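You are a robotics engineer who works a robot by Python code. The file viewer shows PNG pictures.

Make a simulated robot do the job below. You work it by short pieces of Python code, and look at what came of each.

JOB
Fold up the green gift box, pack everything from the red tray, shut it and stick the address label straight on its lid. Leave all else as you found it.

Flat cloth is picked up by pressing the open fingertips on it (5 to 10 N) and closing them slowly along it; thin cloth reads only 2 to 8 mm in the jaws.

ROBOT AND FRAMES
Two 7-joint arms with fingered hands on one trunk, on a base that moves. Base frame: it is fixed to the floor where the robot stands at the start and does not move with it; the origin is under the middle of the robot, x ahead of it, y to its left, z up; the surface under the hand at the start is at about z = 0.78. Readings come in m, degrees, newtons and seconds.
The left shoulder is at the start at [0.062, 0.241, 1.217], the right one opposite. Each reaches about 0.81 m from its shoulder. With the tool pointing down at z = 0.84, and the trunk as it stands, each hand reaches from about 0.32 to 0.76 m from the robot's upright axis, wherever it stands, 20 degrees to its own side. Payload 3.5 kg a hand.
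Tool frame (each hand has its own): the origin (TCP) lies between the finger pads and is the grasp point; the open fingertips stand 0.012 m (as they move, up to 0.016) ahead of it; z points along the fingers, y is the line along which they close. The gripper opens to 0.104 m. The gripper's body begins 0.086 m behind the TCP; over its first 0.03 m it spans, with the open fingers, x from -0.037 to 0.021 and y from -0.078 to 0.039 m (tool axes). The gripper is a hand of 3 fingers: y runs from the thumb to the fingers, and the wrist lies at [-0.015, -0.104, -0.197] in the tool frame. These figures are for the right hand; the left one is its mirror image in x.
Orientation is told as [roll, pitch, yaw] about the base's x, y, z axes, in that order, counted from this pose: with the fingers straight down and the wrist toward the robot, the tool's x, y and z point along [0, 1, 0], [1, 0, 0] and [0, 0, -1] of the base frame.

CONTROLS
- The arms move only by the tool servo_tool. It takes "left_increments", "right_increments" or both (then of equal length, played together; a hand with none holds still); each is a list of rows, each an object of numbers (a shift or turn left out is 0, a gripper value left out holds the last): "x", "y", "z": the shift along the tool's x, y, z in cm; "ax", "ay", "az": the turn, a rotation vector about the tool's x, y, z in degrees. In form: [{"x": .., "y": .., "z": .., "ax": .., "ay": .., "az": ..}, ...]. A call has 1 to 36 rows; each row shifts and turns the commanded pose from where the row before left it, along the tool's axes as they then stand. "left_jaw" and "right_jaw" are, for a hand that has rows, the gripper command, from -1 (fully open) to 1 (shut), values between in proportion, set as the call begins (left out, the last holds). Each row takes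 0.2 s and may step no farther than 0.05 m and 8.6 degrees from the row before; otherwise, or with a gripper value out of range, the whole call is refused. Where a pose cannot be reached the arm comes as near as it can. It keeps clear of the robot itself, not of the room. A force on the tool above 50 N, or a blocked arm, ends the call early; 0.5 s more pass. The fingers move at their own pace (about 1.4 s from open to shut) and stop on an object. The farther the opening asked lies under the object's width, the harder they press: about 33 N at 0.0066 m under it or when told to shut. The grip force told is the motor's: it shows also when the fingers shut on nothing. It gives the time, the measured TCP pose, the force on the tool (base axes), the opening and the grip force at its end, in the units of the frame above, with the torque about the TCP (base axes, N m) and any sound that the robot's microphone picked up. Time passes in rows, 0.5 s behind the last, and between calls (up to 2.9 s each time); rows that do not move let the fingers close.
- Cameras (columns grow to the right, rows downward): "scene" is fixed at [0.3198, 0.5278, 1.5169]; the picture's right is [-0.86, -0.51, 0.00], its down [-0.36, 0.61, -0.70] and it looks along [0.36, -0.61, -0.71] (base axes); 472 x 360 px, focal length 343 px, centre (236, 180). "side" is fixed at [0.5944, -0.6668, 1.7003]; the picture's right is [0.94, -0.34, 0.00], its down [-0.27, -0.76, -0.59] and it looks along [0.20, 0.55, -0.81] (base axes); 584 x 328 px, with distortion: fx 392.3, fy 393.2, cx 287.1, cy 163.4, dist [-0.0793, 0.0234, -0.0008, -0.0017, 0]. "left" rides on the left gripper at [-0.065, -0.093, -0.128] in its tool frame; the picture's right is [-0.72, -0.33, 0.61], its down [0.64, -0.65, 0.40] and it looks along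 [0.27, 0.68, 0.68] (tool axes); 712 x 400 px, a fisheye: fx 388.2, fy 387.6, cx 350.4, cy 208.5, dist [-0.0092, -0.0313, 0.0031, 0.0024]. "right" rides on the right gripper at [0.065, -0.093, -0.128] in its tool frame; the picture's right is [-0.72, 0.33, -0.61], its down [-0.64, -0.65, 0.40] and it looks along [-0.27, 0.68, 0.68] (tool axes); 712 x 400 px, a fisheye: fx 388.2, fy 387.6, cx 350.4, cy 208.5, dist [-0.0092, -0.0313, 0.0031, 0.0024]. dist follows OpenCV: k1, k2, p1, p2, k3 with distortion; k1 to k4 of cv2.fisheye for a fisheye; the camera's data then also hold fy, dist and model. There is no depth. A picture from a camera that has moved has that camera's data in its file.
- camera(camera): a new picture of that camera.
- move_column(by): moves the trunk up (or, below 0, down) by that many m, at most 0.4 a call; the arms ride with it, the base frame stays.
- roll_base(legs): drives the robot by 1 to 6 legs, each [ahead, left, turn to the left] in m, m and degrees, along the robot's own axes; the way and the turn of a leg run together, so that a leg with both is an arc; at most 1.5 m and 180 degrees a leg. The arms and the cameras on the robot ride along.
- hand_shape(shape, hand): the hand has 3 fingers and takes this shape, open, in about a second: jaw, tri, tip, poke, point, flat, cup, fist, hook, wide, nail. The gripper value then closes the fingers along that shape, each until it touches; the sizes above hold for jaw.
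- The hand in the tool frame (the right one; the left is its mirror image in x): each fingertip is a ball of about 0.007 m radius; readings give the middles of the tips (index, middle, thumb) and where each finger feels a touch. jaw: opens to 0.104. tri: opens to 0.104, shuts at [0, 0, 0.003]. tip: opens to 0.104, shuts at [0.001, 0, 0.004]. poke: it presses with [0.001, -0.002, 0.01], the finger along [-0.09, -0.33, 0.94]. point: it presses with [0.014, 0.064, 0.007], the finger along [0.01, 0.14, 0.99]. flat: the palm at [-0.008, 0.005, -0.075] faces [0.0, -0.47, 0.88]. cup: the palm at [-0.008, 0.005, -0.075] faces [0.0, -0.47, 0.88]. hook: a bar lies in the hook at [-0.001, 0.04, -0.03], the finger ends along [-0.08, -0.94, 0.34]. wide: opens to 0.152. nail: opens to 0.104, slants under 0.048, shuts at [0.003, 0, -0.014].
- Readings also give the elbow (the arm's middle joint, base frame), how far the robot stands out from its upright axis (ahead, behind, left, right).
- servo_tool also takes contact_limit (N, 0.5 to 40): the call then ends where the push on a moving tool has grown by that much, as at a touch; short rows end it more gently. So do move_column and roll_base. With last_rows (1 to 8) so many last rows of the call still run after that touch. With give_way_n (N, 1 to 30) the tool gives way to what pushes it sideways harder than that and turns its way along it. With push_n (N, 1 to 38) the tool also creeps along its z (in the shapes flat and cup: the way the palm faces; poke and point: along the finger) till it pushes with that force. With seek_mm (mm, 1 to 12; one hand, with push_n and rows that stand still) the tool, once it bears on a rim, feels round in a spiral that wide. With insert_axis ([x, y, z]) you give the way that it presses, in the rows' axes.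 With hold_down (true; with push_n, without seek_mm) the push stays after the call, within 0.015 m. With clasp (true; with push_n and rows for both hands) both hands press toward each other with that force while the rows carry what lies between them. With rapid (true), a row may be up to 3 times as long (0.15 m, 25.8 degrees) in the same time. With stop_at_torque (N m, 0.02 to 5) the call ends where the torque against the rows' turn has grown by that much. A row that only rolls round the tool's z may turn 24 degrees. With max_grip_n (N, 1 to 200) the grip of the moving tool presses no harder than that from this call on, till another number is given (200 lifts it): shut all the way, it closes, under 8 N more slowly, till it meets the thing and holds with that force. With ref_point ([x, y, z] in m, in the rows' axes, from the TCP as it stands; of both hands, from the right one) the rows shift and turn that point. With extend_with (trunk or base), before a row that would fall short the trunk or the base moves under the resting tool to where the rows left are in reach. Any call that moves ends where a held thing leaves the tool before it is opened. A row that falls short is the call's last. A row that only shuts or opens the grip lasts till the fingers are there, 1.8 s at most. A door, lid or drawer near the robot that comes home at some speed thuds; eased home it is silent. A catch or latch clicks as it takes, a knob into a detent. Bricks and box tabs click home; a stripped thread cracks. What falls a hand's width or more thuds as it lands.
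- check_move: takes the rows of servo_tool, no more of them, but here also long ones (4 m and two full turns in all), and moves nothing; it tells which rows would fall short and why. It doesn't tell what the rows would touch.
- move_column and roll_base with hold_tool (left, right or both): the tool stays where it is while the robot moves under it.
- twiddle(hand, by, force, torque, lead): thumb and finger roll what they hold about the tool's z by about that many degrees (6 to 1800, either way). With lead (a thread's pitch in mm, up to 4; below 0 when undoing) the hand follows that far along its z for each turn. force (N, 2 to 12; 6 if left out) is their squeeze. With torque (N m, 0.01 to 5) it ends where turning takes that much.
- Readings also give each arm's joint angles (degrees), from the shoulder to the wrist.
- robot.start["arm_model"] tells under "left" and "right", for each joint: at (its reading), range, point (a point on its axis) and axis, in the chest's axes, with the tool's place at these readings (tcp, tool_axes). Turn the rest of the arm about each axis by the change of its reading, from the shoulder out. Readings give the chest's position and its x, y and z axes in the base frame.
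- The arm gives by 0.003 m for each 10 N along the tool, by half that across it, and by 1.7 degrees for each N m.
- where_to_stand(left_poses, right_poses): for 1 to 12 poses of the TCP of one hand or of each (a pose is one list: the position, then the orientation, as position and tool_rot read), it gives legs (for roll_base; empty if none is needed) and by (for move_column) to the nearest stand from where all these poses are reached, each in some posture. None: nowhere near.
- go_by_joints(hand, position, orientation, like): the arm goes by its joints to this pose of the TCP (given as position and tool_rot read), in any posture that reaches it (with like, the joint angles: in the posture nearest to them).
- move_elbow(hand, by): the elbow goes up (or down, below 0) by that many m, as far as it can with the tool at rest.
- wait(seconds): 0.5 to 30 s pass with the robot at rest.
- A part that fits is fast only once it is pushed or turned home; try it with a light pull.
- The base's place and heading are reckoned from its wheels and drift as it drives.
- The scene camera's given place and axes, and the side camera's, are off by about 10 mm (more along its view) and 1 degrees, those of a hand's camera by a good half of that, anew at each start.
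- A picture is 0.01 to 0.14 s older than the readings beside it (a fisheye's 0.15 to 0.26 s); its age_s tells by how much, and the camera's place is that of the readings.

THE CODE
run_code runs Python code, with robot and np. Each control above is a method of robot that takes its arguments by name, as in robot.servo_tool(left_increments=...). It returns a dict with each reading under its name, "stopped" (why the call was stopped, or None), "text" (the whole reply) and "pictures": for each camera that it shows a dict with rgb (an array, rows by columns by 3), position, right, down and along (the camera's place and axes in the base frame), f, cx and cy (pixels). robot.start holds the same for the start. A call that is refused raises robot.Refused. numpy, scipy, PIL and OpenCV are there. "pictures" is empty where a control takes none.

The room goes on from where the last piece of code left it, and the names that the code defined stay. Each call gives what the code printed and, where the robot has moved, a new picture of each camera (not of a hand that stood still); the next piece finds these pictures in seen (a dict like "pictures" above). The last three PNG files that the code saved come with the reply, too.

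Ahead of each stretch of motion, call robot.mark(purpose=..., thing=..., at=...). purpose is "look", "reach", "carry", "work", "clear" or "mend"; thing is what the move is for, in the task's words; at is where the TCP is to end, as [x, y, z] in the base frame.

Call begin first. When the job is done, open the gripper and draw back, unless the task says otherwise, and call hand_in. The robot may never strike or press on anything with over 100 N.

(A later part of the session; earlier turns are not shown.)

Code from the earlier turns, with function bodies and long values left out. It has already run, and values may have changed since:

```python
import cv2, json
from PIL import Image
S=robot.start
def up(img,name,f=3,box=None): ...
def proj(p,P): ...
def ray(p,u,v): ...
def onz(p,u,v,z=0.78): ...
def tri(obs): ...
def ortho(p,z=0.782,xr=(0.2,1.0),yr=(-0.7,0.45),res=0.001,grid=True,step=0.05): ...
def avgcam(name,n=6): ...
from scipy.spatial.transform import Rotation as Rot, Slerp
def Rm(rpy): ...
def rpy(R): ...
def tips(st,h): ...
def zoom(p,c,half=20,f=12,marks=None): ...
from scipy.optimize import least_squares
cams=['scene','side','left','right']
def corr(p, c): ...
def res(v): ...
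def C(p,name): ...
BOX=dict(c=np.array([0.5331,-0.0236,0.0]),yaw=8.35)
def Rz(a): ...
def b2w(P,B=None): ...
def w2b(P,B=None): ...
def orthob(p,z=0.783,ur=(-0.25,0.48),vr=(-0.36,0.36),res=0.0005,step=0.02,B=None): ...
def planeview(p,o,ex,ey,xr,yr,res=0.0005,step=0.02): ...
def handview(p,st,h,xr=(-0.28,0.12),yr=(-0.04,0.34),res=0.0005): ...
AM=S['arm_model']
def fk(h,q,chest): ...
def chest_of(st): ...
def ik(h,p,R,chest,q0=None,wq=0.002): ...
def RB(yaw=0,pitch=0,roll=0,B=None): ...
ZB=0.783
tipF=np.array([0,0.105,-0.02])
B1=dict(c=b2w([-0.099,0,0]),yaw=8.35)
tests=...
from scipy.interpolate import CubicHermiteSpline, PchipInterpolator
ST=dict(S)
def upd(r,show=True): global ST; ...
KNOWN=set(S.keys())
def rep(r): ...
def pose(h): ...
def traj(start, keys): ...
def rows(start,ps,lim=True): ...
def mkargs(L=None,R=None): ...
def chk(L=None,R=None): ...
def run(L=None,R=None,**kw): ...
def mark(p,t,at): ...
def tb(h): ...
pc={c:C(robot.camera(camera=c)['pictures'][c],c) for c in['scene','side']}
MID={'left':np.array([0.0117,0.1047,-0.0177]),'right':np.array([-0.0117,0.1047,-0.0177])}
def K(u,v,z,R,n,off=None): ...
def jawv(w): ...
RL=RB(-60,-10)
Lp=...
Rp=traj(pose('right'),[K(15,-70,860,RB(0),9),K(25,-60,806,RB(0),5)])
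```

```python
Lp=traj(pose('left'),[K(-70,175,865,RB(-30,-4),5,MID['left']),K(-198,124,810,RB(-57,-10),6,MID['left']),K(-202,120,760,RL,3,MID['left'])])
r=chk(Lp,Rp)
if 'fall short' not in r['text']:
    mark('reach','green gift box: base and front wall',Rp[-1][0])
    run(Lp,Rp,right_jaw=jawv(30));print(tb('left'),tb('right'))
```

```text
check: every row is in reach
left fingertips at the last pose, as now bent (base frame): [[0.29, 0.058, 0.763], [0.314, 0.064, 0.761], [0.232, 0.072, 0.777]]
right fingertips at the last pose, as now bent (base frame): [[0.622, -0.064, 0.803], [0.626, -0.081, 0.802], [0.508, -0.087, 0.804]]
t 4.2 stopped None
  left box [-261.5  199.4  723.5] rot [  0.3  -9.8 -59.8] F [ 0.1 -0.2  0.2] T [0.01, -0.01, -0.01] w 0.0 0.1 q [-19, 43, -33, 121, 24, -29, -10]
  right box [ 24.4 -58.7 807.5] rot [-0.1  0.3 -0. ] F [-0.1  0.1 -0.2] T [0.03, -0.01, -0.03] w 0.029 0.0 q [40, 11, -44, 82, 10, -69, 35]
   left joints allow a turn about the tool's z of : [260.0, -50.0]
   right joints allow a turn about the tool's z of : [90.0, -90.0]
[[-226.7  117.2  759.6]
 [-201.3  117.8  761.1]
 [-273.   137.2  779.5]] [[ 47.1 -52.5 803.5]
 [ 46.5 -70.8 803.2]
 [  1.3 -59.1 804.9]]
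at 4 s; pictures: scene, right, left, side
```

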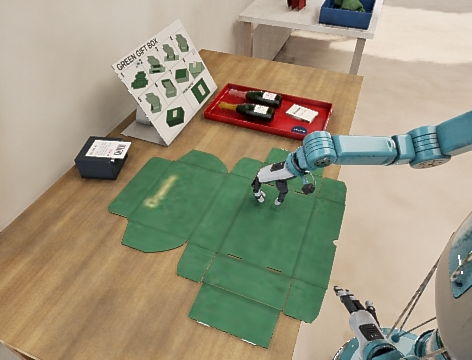

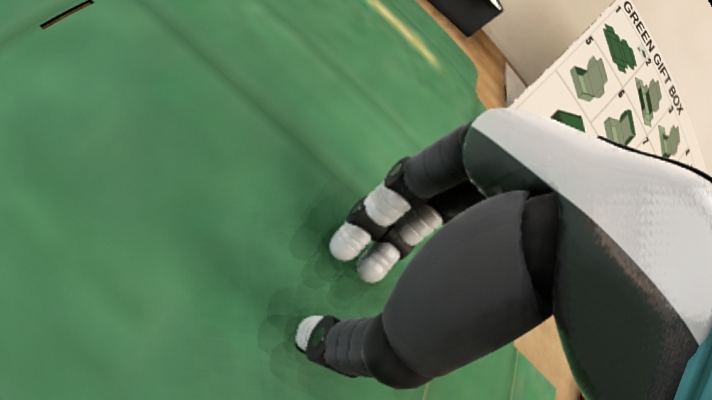

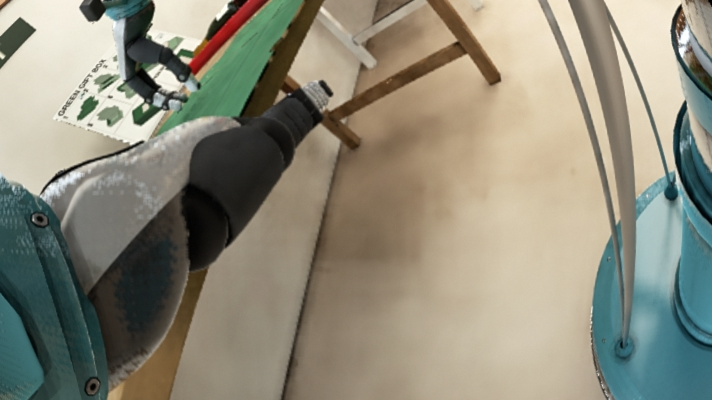

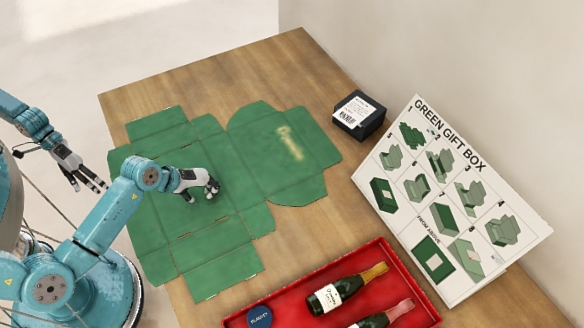

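```python
mark('work','green gift box: hold the base down',b2w([0.025,-0.06,0.795]))
p,R=pose('right')
run(None,[(p-[0,0,0.005],R),(p-[0,0,0.009],R),(p-[0,0,0.009],R),(p-[0,0,0.009],R),(p-[0,0,0.009],R)],push_n=8,hold_down=True)
print(tb('right'))
def fw(th,r=64,hu=-96):
    t=np.radians(th);return hu-r*np.cos(t)-9*np.sin(t),782.5+r*np.sin(t)-9*np.cos(t)
keys=[K(-163,118,762,RL,3,MID['left'])]
for th in (15,40,65,90,105,120):
    u,z=fw(th);keys.append(K(u,116,z,RB(-60+th/12,-10+th/24),2,MID['left']))
Lp=traj(pose('left'),keys);Lp+=[Lp[-1]]*3
r=chk(Lp)
if 'fall short' not in r['text']:
    mark('work','green gift box: fold the front wall',Lp[-1][0])
    run(Lp);print(tb('left'),tb('right'))
```

```text
t 5.5 stopped None
  left box [-261.9  199.5  723.3] rot [  0.3  -9.8 -59.8] F [-0.1  0.5  0.6] T [-0.01, -0.01, -0.02] w 0.0 0.0 q [-19, 43, -33, 121, 24, -28, -10]
  right box [ 26.2 -59.3 794.7] rot [ 0.   0.2 -0. ] F [-0.7  0.   6.8] T [0.02, 0.14, 0.01] w 0.0307 0.1 q [40, 11, -44, 80, 10, -67, 35]
   left_mean force : [-0.32, 0.04, 0.07]
   right_mean force : [-0.95, -0.68, 10.1]
   right_still pressing with : 8
   right_touch : [[0.0106, 0.0227, 0.0116], None, [0.0029, -0.0268, 0.0127]]
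   right joints allow a turn about the tool's z of : [80.0, -80.0]
[[ 48.9 -53.1 790.7]
 [ 48.2 -71.4 790.4]
 [  2.8 -59.  792. ]]
check: every row is in reach
left fingertips at the last pose, as now bent (base frame): [[0.42, 0.071, 0.847], [0.444, 0.079, 0.847], [0.371, 0.074, 0.869]]
t 9.6 stopped None
  left box [-149.4  187.   818.2] rot [ -0.3  -5.5 -50.6] F [-2.6  1.4  1.3] T [-0.06, -0.21, -0.18] w 0.0 0.1 q [3, 38, -29, 129, 30, -60, 2]
  right box [ 24.9 -59.5 793.2] rot [ 0.  0. -0.] F [-0.6  0.2  4.4] T [0.03, -0.04, -0.01] w 0.0249 0.0 q [40, 11, -44, 80, 10, -66, 35]
   left_mean force : [-3.38, 0.57, 0.26]
   left_touch : [None, [0.0149, 0.1173, -0.0216], None]
   right_mean force : [0.36, -0.26, 5.9]
   right_still pressing with : 8
   right_touch : [[0.0103, 0.0116, 0.0094], [-0.0072, 0.0146, 0.0105], None]
   left joints allow a turn about the tool's z of : [260.0, -60.0]
[[ -99.4  109.6  848.4]
 [ -73.6  112.4  851.6]
 [-147.7  120.9  870.8]] [[ 37.  -53.7 791.4]
 [ 42.3 -70.2 791.1]
 [ 15.1 -58.2 792.9]]
at 10 s; pictures: scene, right, left, side
```

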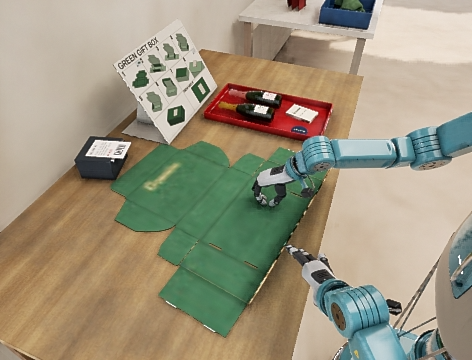

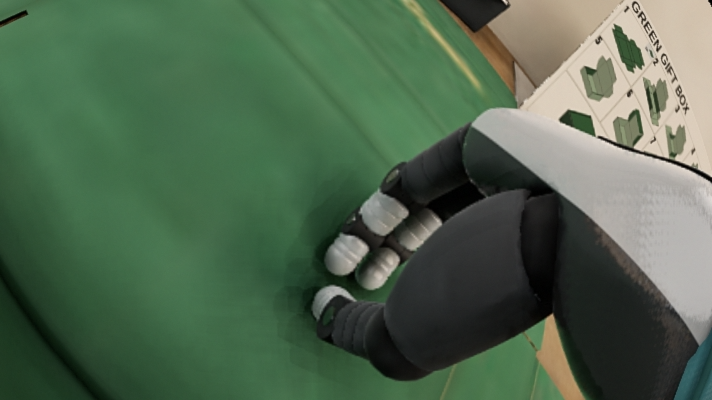

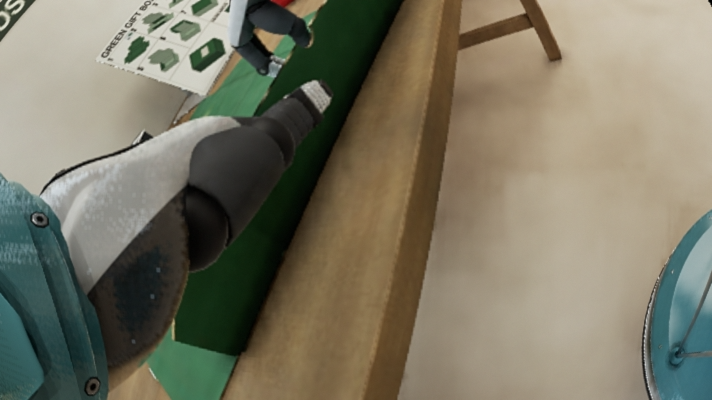

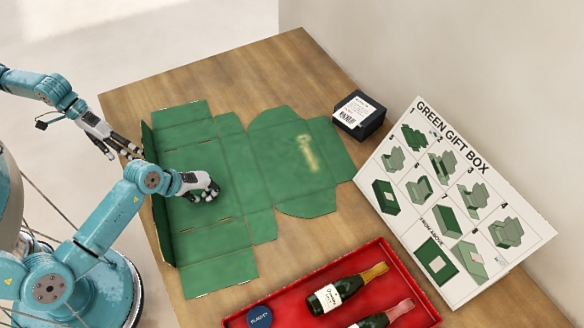

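```python
def snap(names=('scene','side'),n=3):
    return {c:C(avgcam(c,n),c) for c in names}
pc=snap(cams)
a=orthob(pc['side'],ur=(-0.2,0.5),vr=(-0.42,0.36),res=0.0006);Image.fromarray(a).save('a.png')
a=orthob(pc['scene'],ur=(-0.2,0.5),vr=(-0.42,0.36),res=0.0006);Image.fromarray(a).save('b.png')
```

```text
at 10 s; pictures: a.png, b.png
```

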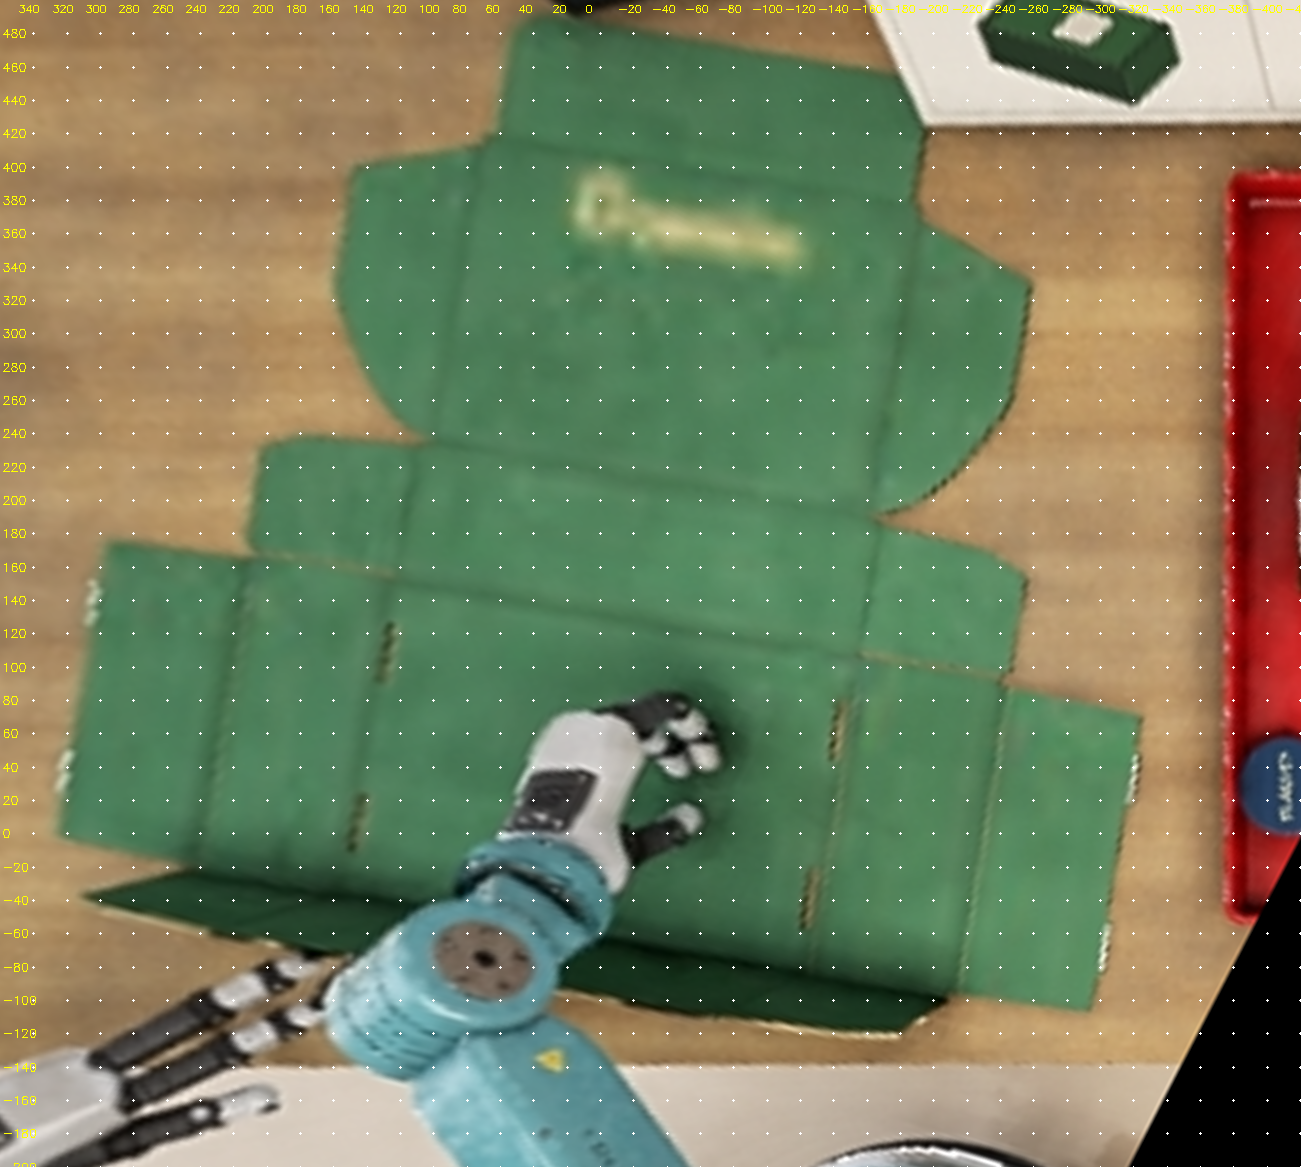

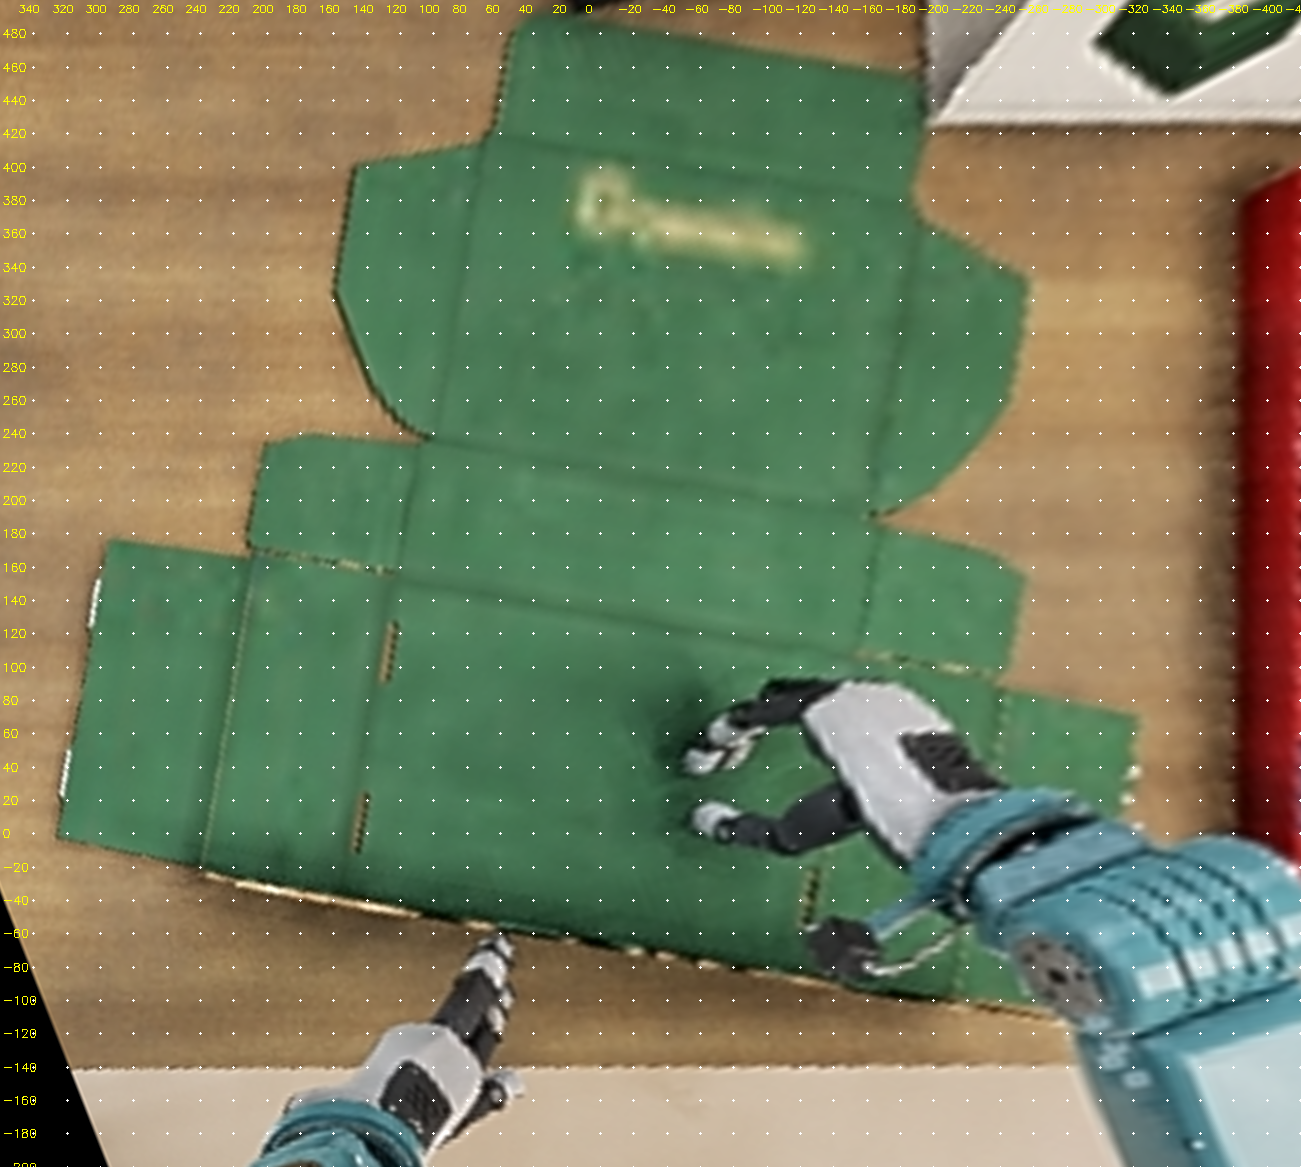

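```python
TAB=dict(c=np.array([0.5331,-0.0236,0.0]),yaw=8.35)
def setbox(u,v,yaw):
    global BOX
    BOX=dict(c=b2w([u/1000,v/1000,0],TAB),yaw=TAB['yaw']+yaw)
def getbox(): return np.r_[w2b(BOX['c'],TAB)[:2]*1000,BOX['yaw']-TAB['yaw']]
ANG=dict(F=76,B=0,lid=0,tuck=0,dL=0,dR=0,eFL=0,eFR=0,eBL=0,eBR=0,oL=0,oR=0,iL=0,iR=0,tilt=0,piv=0)
def hinge(p,ax,a):
    R=Rot.from_rotvec(np.array(ax,float)*np.radians(a)).as_matrix();T=np.eye(4);T[:3,:3]=R;p=np.array([p[0],p[1],0.]);T[:3,3]=p-R@p;return T
def frames(A):
    T={'base':hinge((A['piv'],0),(0,-1,0),A['tilt'])}
    T['F']=T['base']@hinge((-96,0),(0,1,0),A['F']);T['B']=T['base']@hinge((96,0),(0,-1,0),A['B'])
    T['lid']=T['B']@hinge((181,0),(0,-1,0),A['lid']);T['tuck']=T['lid']@hinge((369,0),(0,-1,0),A['tuck'])
    for s,n in((1,'L'),(-1,'R')):
        T['d'+n]=T['lid']@hinge((0,s*133),(s,0,0),A['d'+n])
        T['eF'+n]=T['F']@hinge((0,s*141),(s,0,0),A['eF'+n]);T['eB'+n]=T['B']@hinge((0,s*141),(s,0,0),A['eB'+n])
        T['o'+n]=T['base']@hinge((0,s*144),(s,0,0),A['o'+n])
        T['i'+n]=T['o'+n]@hinge((0,s*228),(s,0,0),A['i'+n]/2)@hinge((0,s*233),(s,0,0),A['i'+n]/2)
    return T
PAN={'base':[(-96,-144),(96,-144),(96,144),(-96,144)],'F':[(-96,-141),(-178,-141),(-178,141),(-96,141)],'B':[(96,-141),(181,-141),(181,141),(96,141)],
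'lid':[(181,-133),(369,-133),(369,133),(181,133)],'tuck':[(369,-129),(430,-127),(442,-121),(446,-110),(446,110),(442,121),(430,127),(369,129)]}
for s,n in((1,'L'),(-1,'R')):
    PAN['d'+n]=[(u,s*v) for u,v in[(183,133),(190,155),(205,170),(230,188),(264,206),(336,206),(363,133)]]
    PAN['eF'+n]=[(-u,s*v) for u,v in[(100,141),(101,232),(162,232),(173,203),(177,141)]];PAN['eB'+n]=[(u,s*v) for u,v in[(100,141),(101,232),(162,232),(173,203),(177,141)]]
    PAN['o'+n]=[(-97,s*144),(97,s*144),(97,s*228),(-97,s*228)];PAN['i'+n]=[(-94,s*233),(94,s*233),(91,s*314),(-91,s*314)]
def bp(name,uv,A=None,B=None,w=0):
    T=frames(A or ANG)[name];uv=np.atleast_2d(np.array(uv,float))
    P=np.c_[uv,np.full(len(uv),w),np.ones(len(uv))]@T.T
    return b2w(P[:,:3]/1000+[0,0,ZB],B)
def overlay(p,f=3,box=None,A=None,B=None,wire=True,only=None):
    box=box or (0,0,p['rgb'].shape[1],p['rgb'].shape[0])
    im=np.array(Image.fromarray(p['rgb']).crop(box).resize((int((box[2]-box[0])*f),int((box[3]-box[1])*f)),Image.BICUBIC))
    def px(P): return (proj(p,P)+0.5-np.array(box[:2]))*f
    if wire:
      for n,pl in PAN.items():
        if only and n not in only: continue
        Q=bp(n,pl+pl[:1],A,B);Q=np.concatenate([np.linspace(Q[i],Q[i+1],10) for i in range(len(Q)-1)])
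        ok=((Q-p['position'])@p['along'])>0.01
        q=px(Q)
        for i in range(len(q)-1):
            if ok[i] and ok[i+1]: cv2.line(im,tuple(q[i].round().astype(int).tolist()),tuple(q[i+1].round().astype(int).tolist()),(255,0,255),1,cv2.LINE_AA)
    for u in range((box[0]//20+1)*20,box[2],20):
        x=int((u+.5-box[0])*f);cv2.line(im,(x,0),(x,6),(255,255,0),1);cv2.putText(im,str(u),(x-12,18),0,0.38,(0,0,255),1)
    for v in range((box[1]//20+1)*20,box[3],20):
        y=int((v+.5-box[1])*f);cv2.line(im,(0,y),(6,y),(255,255,0),1);cv2.putText(im,str(v),(8,y+4),0,0.38,(0,0,255),1)
    return im
def sv(im,n): Image.fromarray(im).save(n+'.png')
setbox(33.6,1.1,-9.6)
sv(overlay(pc['side'],5,(70,80,370,310)),'a');sv(overlay(pc['scene'],5,(90,120,370,350)),'b')
print(ST['left_fingertips'],ST['right_fingertips'],tb('left'),tb('right'))
```

```text
[[-0.0107, 0.094, -0.0212], [0.011, 0.1085, -0.0232], [-0.0409, 0.0569, -0.0472]] [[0.0058, 0.0121, 0.0018], [-0.0107, 0.0174, 0.0021], [0.0012, -0.0098, 0.0003]] [[-149.3   84.8  848.4]
 [-124.3   91.8  851.6]
 [-198.8   87.9  870.8]] [[ 12.5 -53.4 791.4]
 [ 20.5 -68.8 791.1]
 [ -8.3 -61.6 792.9]]
at 10 s; pictures: a.png, b.png
```

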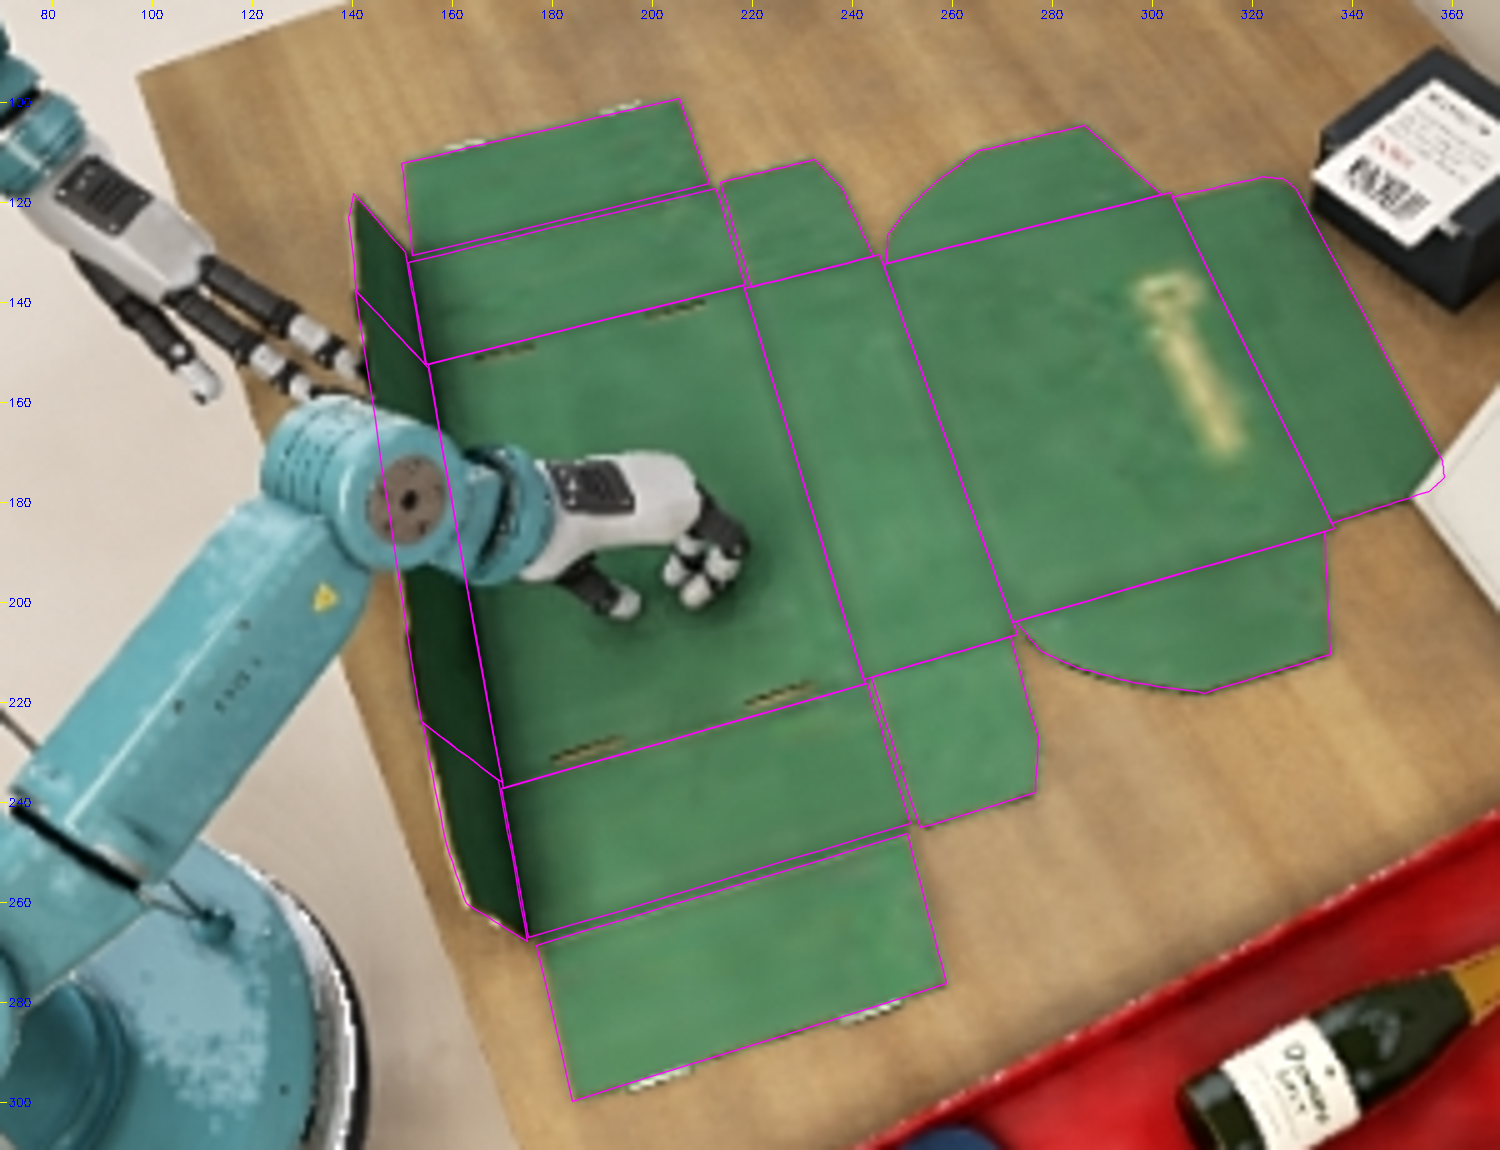

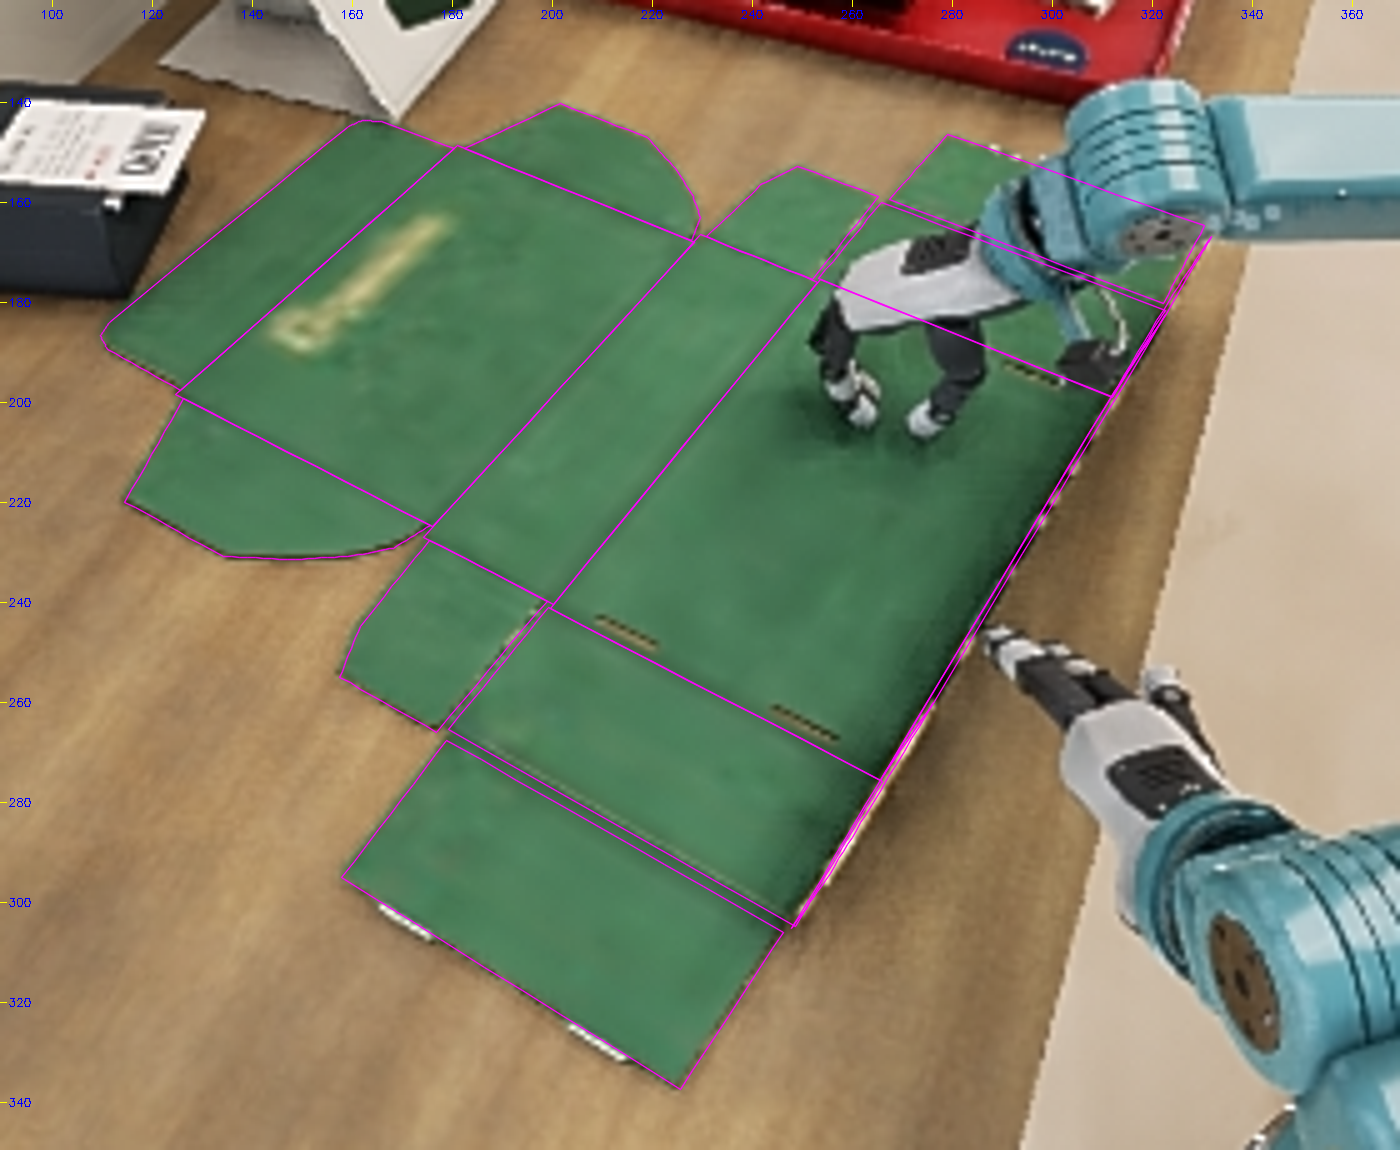

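```python
def KT(u,v,z,R,n,off=None):
    p=b2w(np.array([u,v,z])/1000.,TAB)
    if off is not None: p=p-R@off
    return (p,R,n)
RL=RB(-62,-5,B=TAB)
Lp=traj(pose('left'),[KT(-135,95,848,RB(-56,-5,B=TAB),4,MID['left']),KT(-200,45,828,RL,6,MID['left'])])
p,R=pose('right')
Rp=traj(pose('right'),[(p,R,3),K(9,-45,806,RB(14,1),3),K(10,-15,802,RB(20,3),4)])
r=chk(Lp,Rp)
if 'fall short' not in r['text']:
    mark('mend','green gift box: take a firmer hold on the base',Rp[-1][0])
    run(Lp,Rp,right_jaw=1);print(tb('left'),tb('right'))
    pc=snap();ANG['F']=45
    sv(overlay(pc['side'],5,(70,80,370,310)),'a');sv(overlay(pc['scene'],5,(90,120,370,350)),'b')
```

```text
check: every row is in reach
left fingertips at the last pose, as now bent (base frame): [[0.306, -0.013, 0.829], [0.331, -0.011, 0.831], [0.259, 0.0, 0.852]]
right fingertips at the last pose, as now bent (base frame): [[0.59, -0.021, 0.794], [0.597, -0.036, 0.793], [0.557, -0.038, 0.797]]
t 12.3 stopped None
  left box [-308.8   77.2  800.9] rot [  0.   -4.5 -52. ] F [-1.  -0.6  0.2] T [0.0, 0.01, -0.01] w 0.0 0.1 q [-6, 32, -41, 135, 16, -62, -1]
  right box [  7.3 -15.9 798.3] rot [-0.1  2.8 20.2] F [-0.8  0.1  0.1] T [0.04, 0.0, -0.01] w 0.0002 32.9 q [46, 6, -46, 71, 17, -64, 24]
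   left joints allow a turn about the tool's z of : [220.0, -10.0]
   right joints allow a turn about the tool's z of : [70.0, -60.0]
[[-260.7   -2.   829.4]
 [-235.6    1.3  829.2]
 [-308.5   10.3  852.4]] [[  6.1  -9.2 793.7]
 [ 10.7 -23.9 795.5]
 [  6.6 -17.1 797.3]]
at 12 s; pictures: scene, right, left, side, a.png, b.png
```

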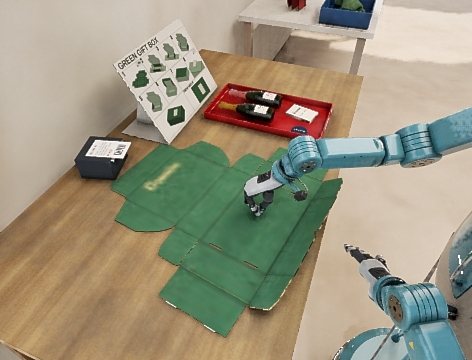

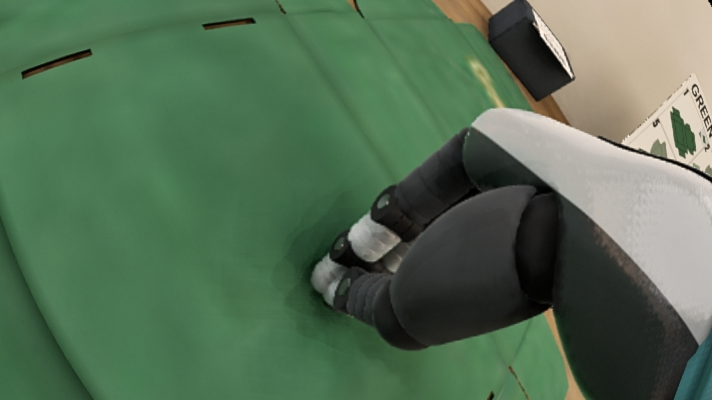

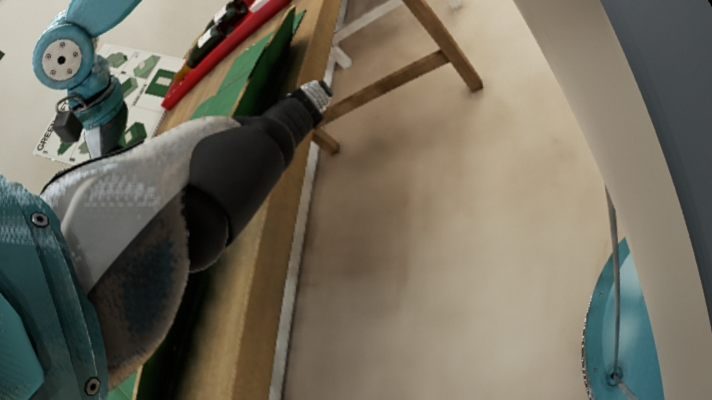

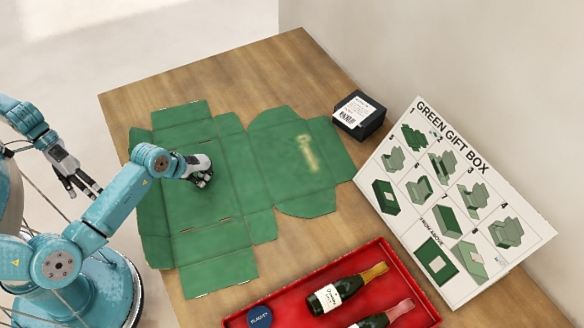

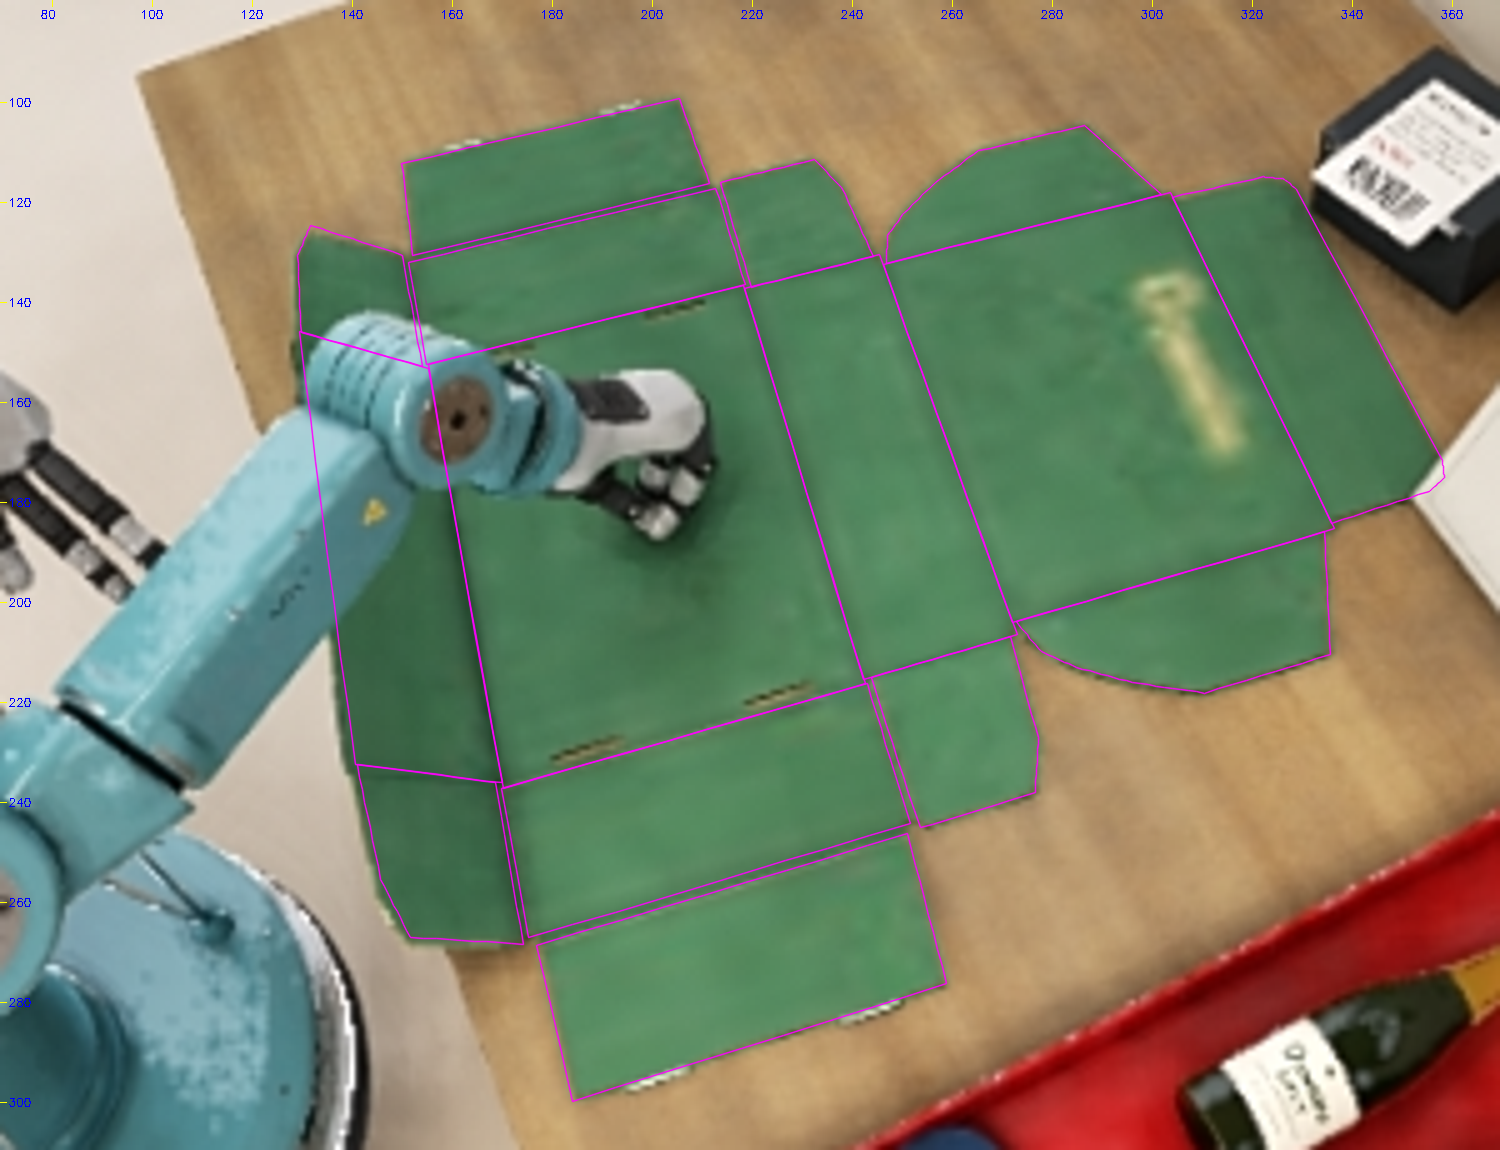

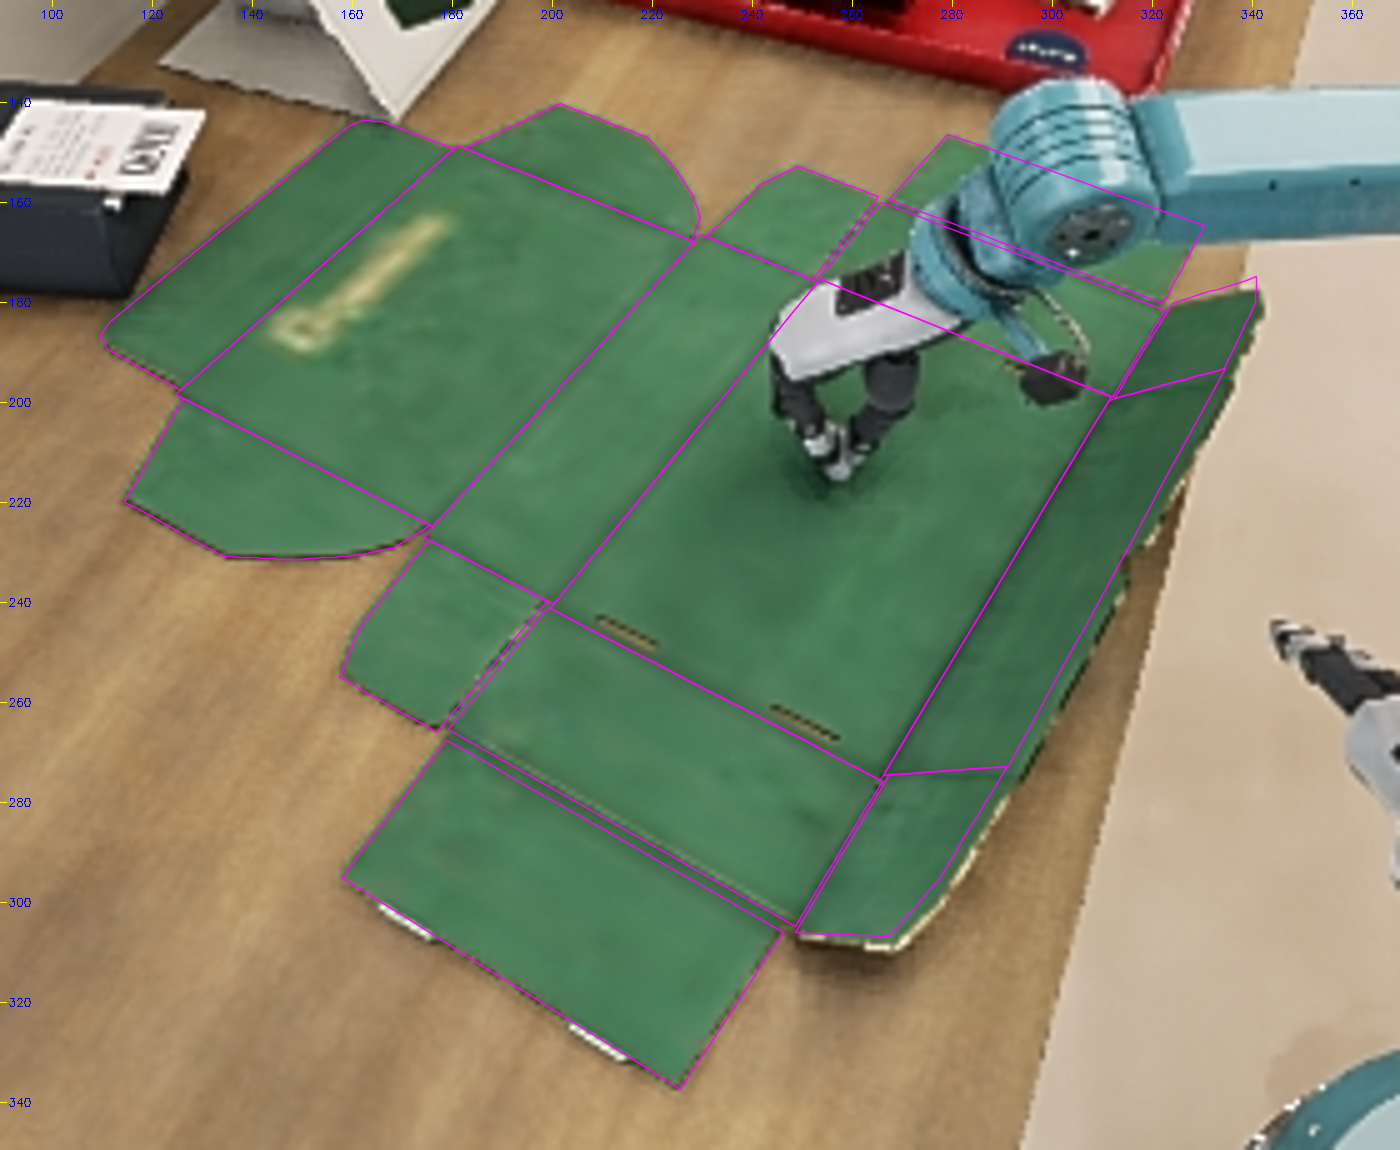

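```python
def cmdpose(h):
    p=np.array(ST[h+'_position'],float);R=Rm(ST[h+'_tool_rot']);return p,R
p,R=pose('right')
tgt=b2w([-0.010,-0.016,p[2]],TAB)
Rp=[(p,R)]*3+traj((p,R),[(tgt,Rz(12)@R,7)])
mark('mend','green gift box: slide the blank back square',tgt)
run(None,Rp,push_n=10,hold_down=True);print(tb('right'))
pc=snap();ANG['F']=42;setbox(-17,0,0)
sv(overlay(pc['side'],5,(70,80,370,310)),'a')
```

```text
t 14.9 stopped None
  left box [-307.9   78.5  801.4] rot [  0.   -4.5 -52. ] F [0.8 0.3 1. ] T [-0.03, 0.03, 0.03] w 0.0 0.1 q [-6, 32, -41, 135, 16, -62, -1]
  right box [-36.2 -22.3 792.7] rot [-0.2  2.4 32.4] F [ 2.2 -0.5  9.3] T [-0.02, -0.02, 0.01] w 0.0002 32.6 q [41, 13, -48, 83, 24, -64, 15]
   right_still pressing with : 10
   right joints allow a turn about the tool's z of : [80.0, -70.0]
[[-40.4 -17.5 790.2]
 [-29.4 -30.6 789.1]
 [-32.5 -22.  792.1]]
at 15 s; pictures: scene, right, side, a.png
```

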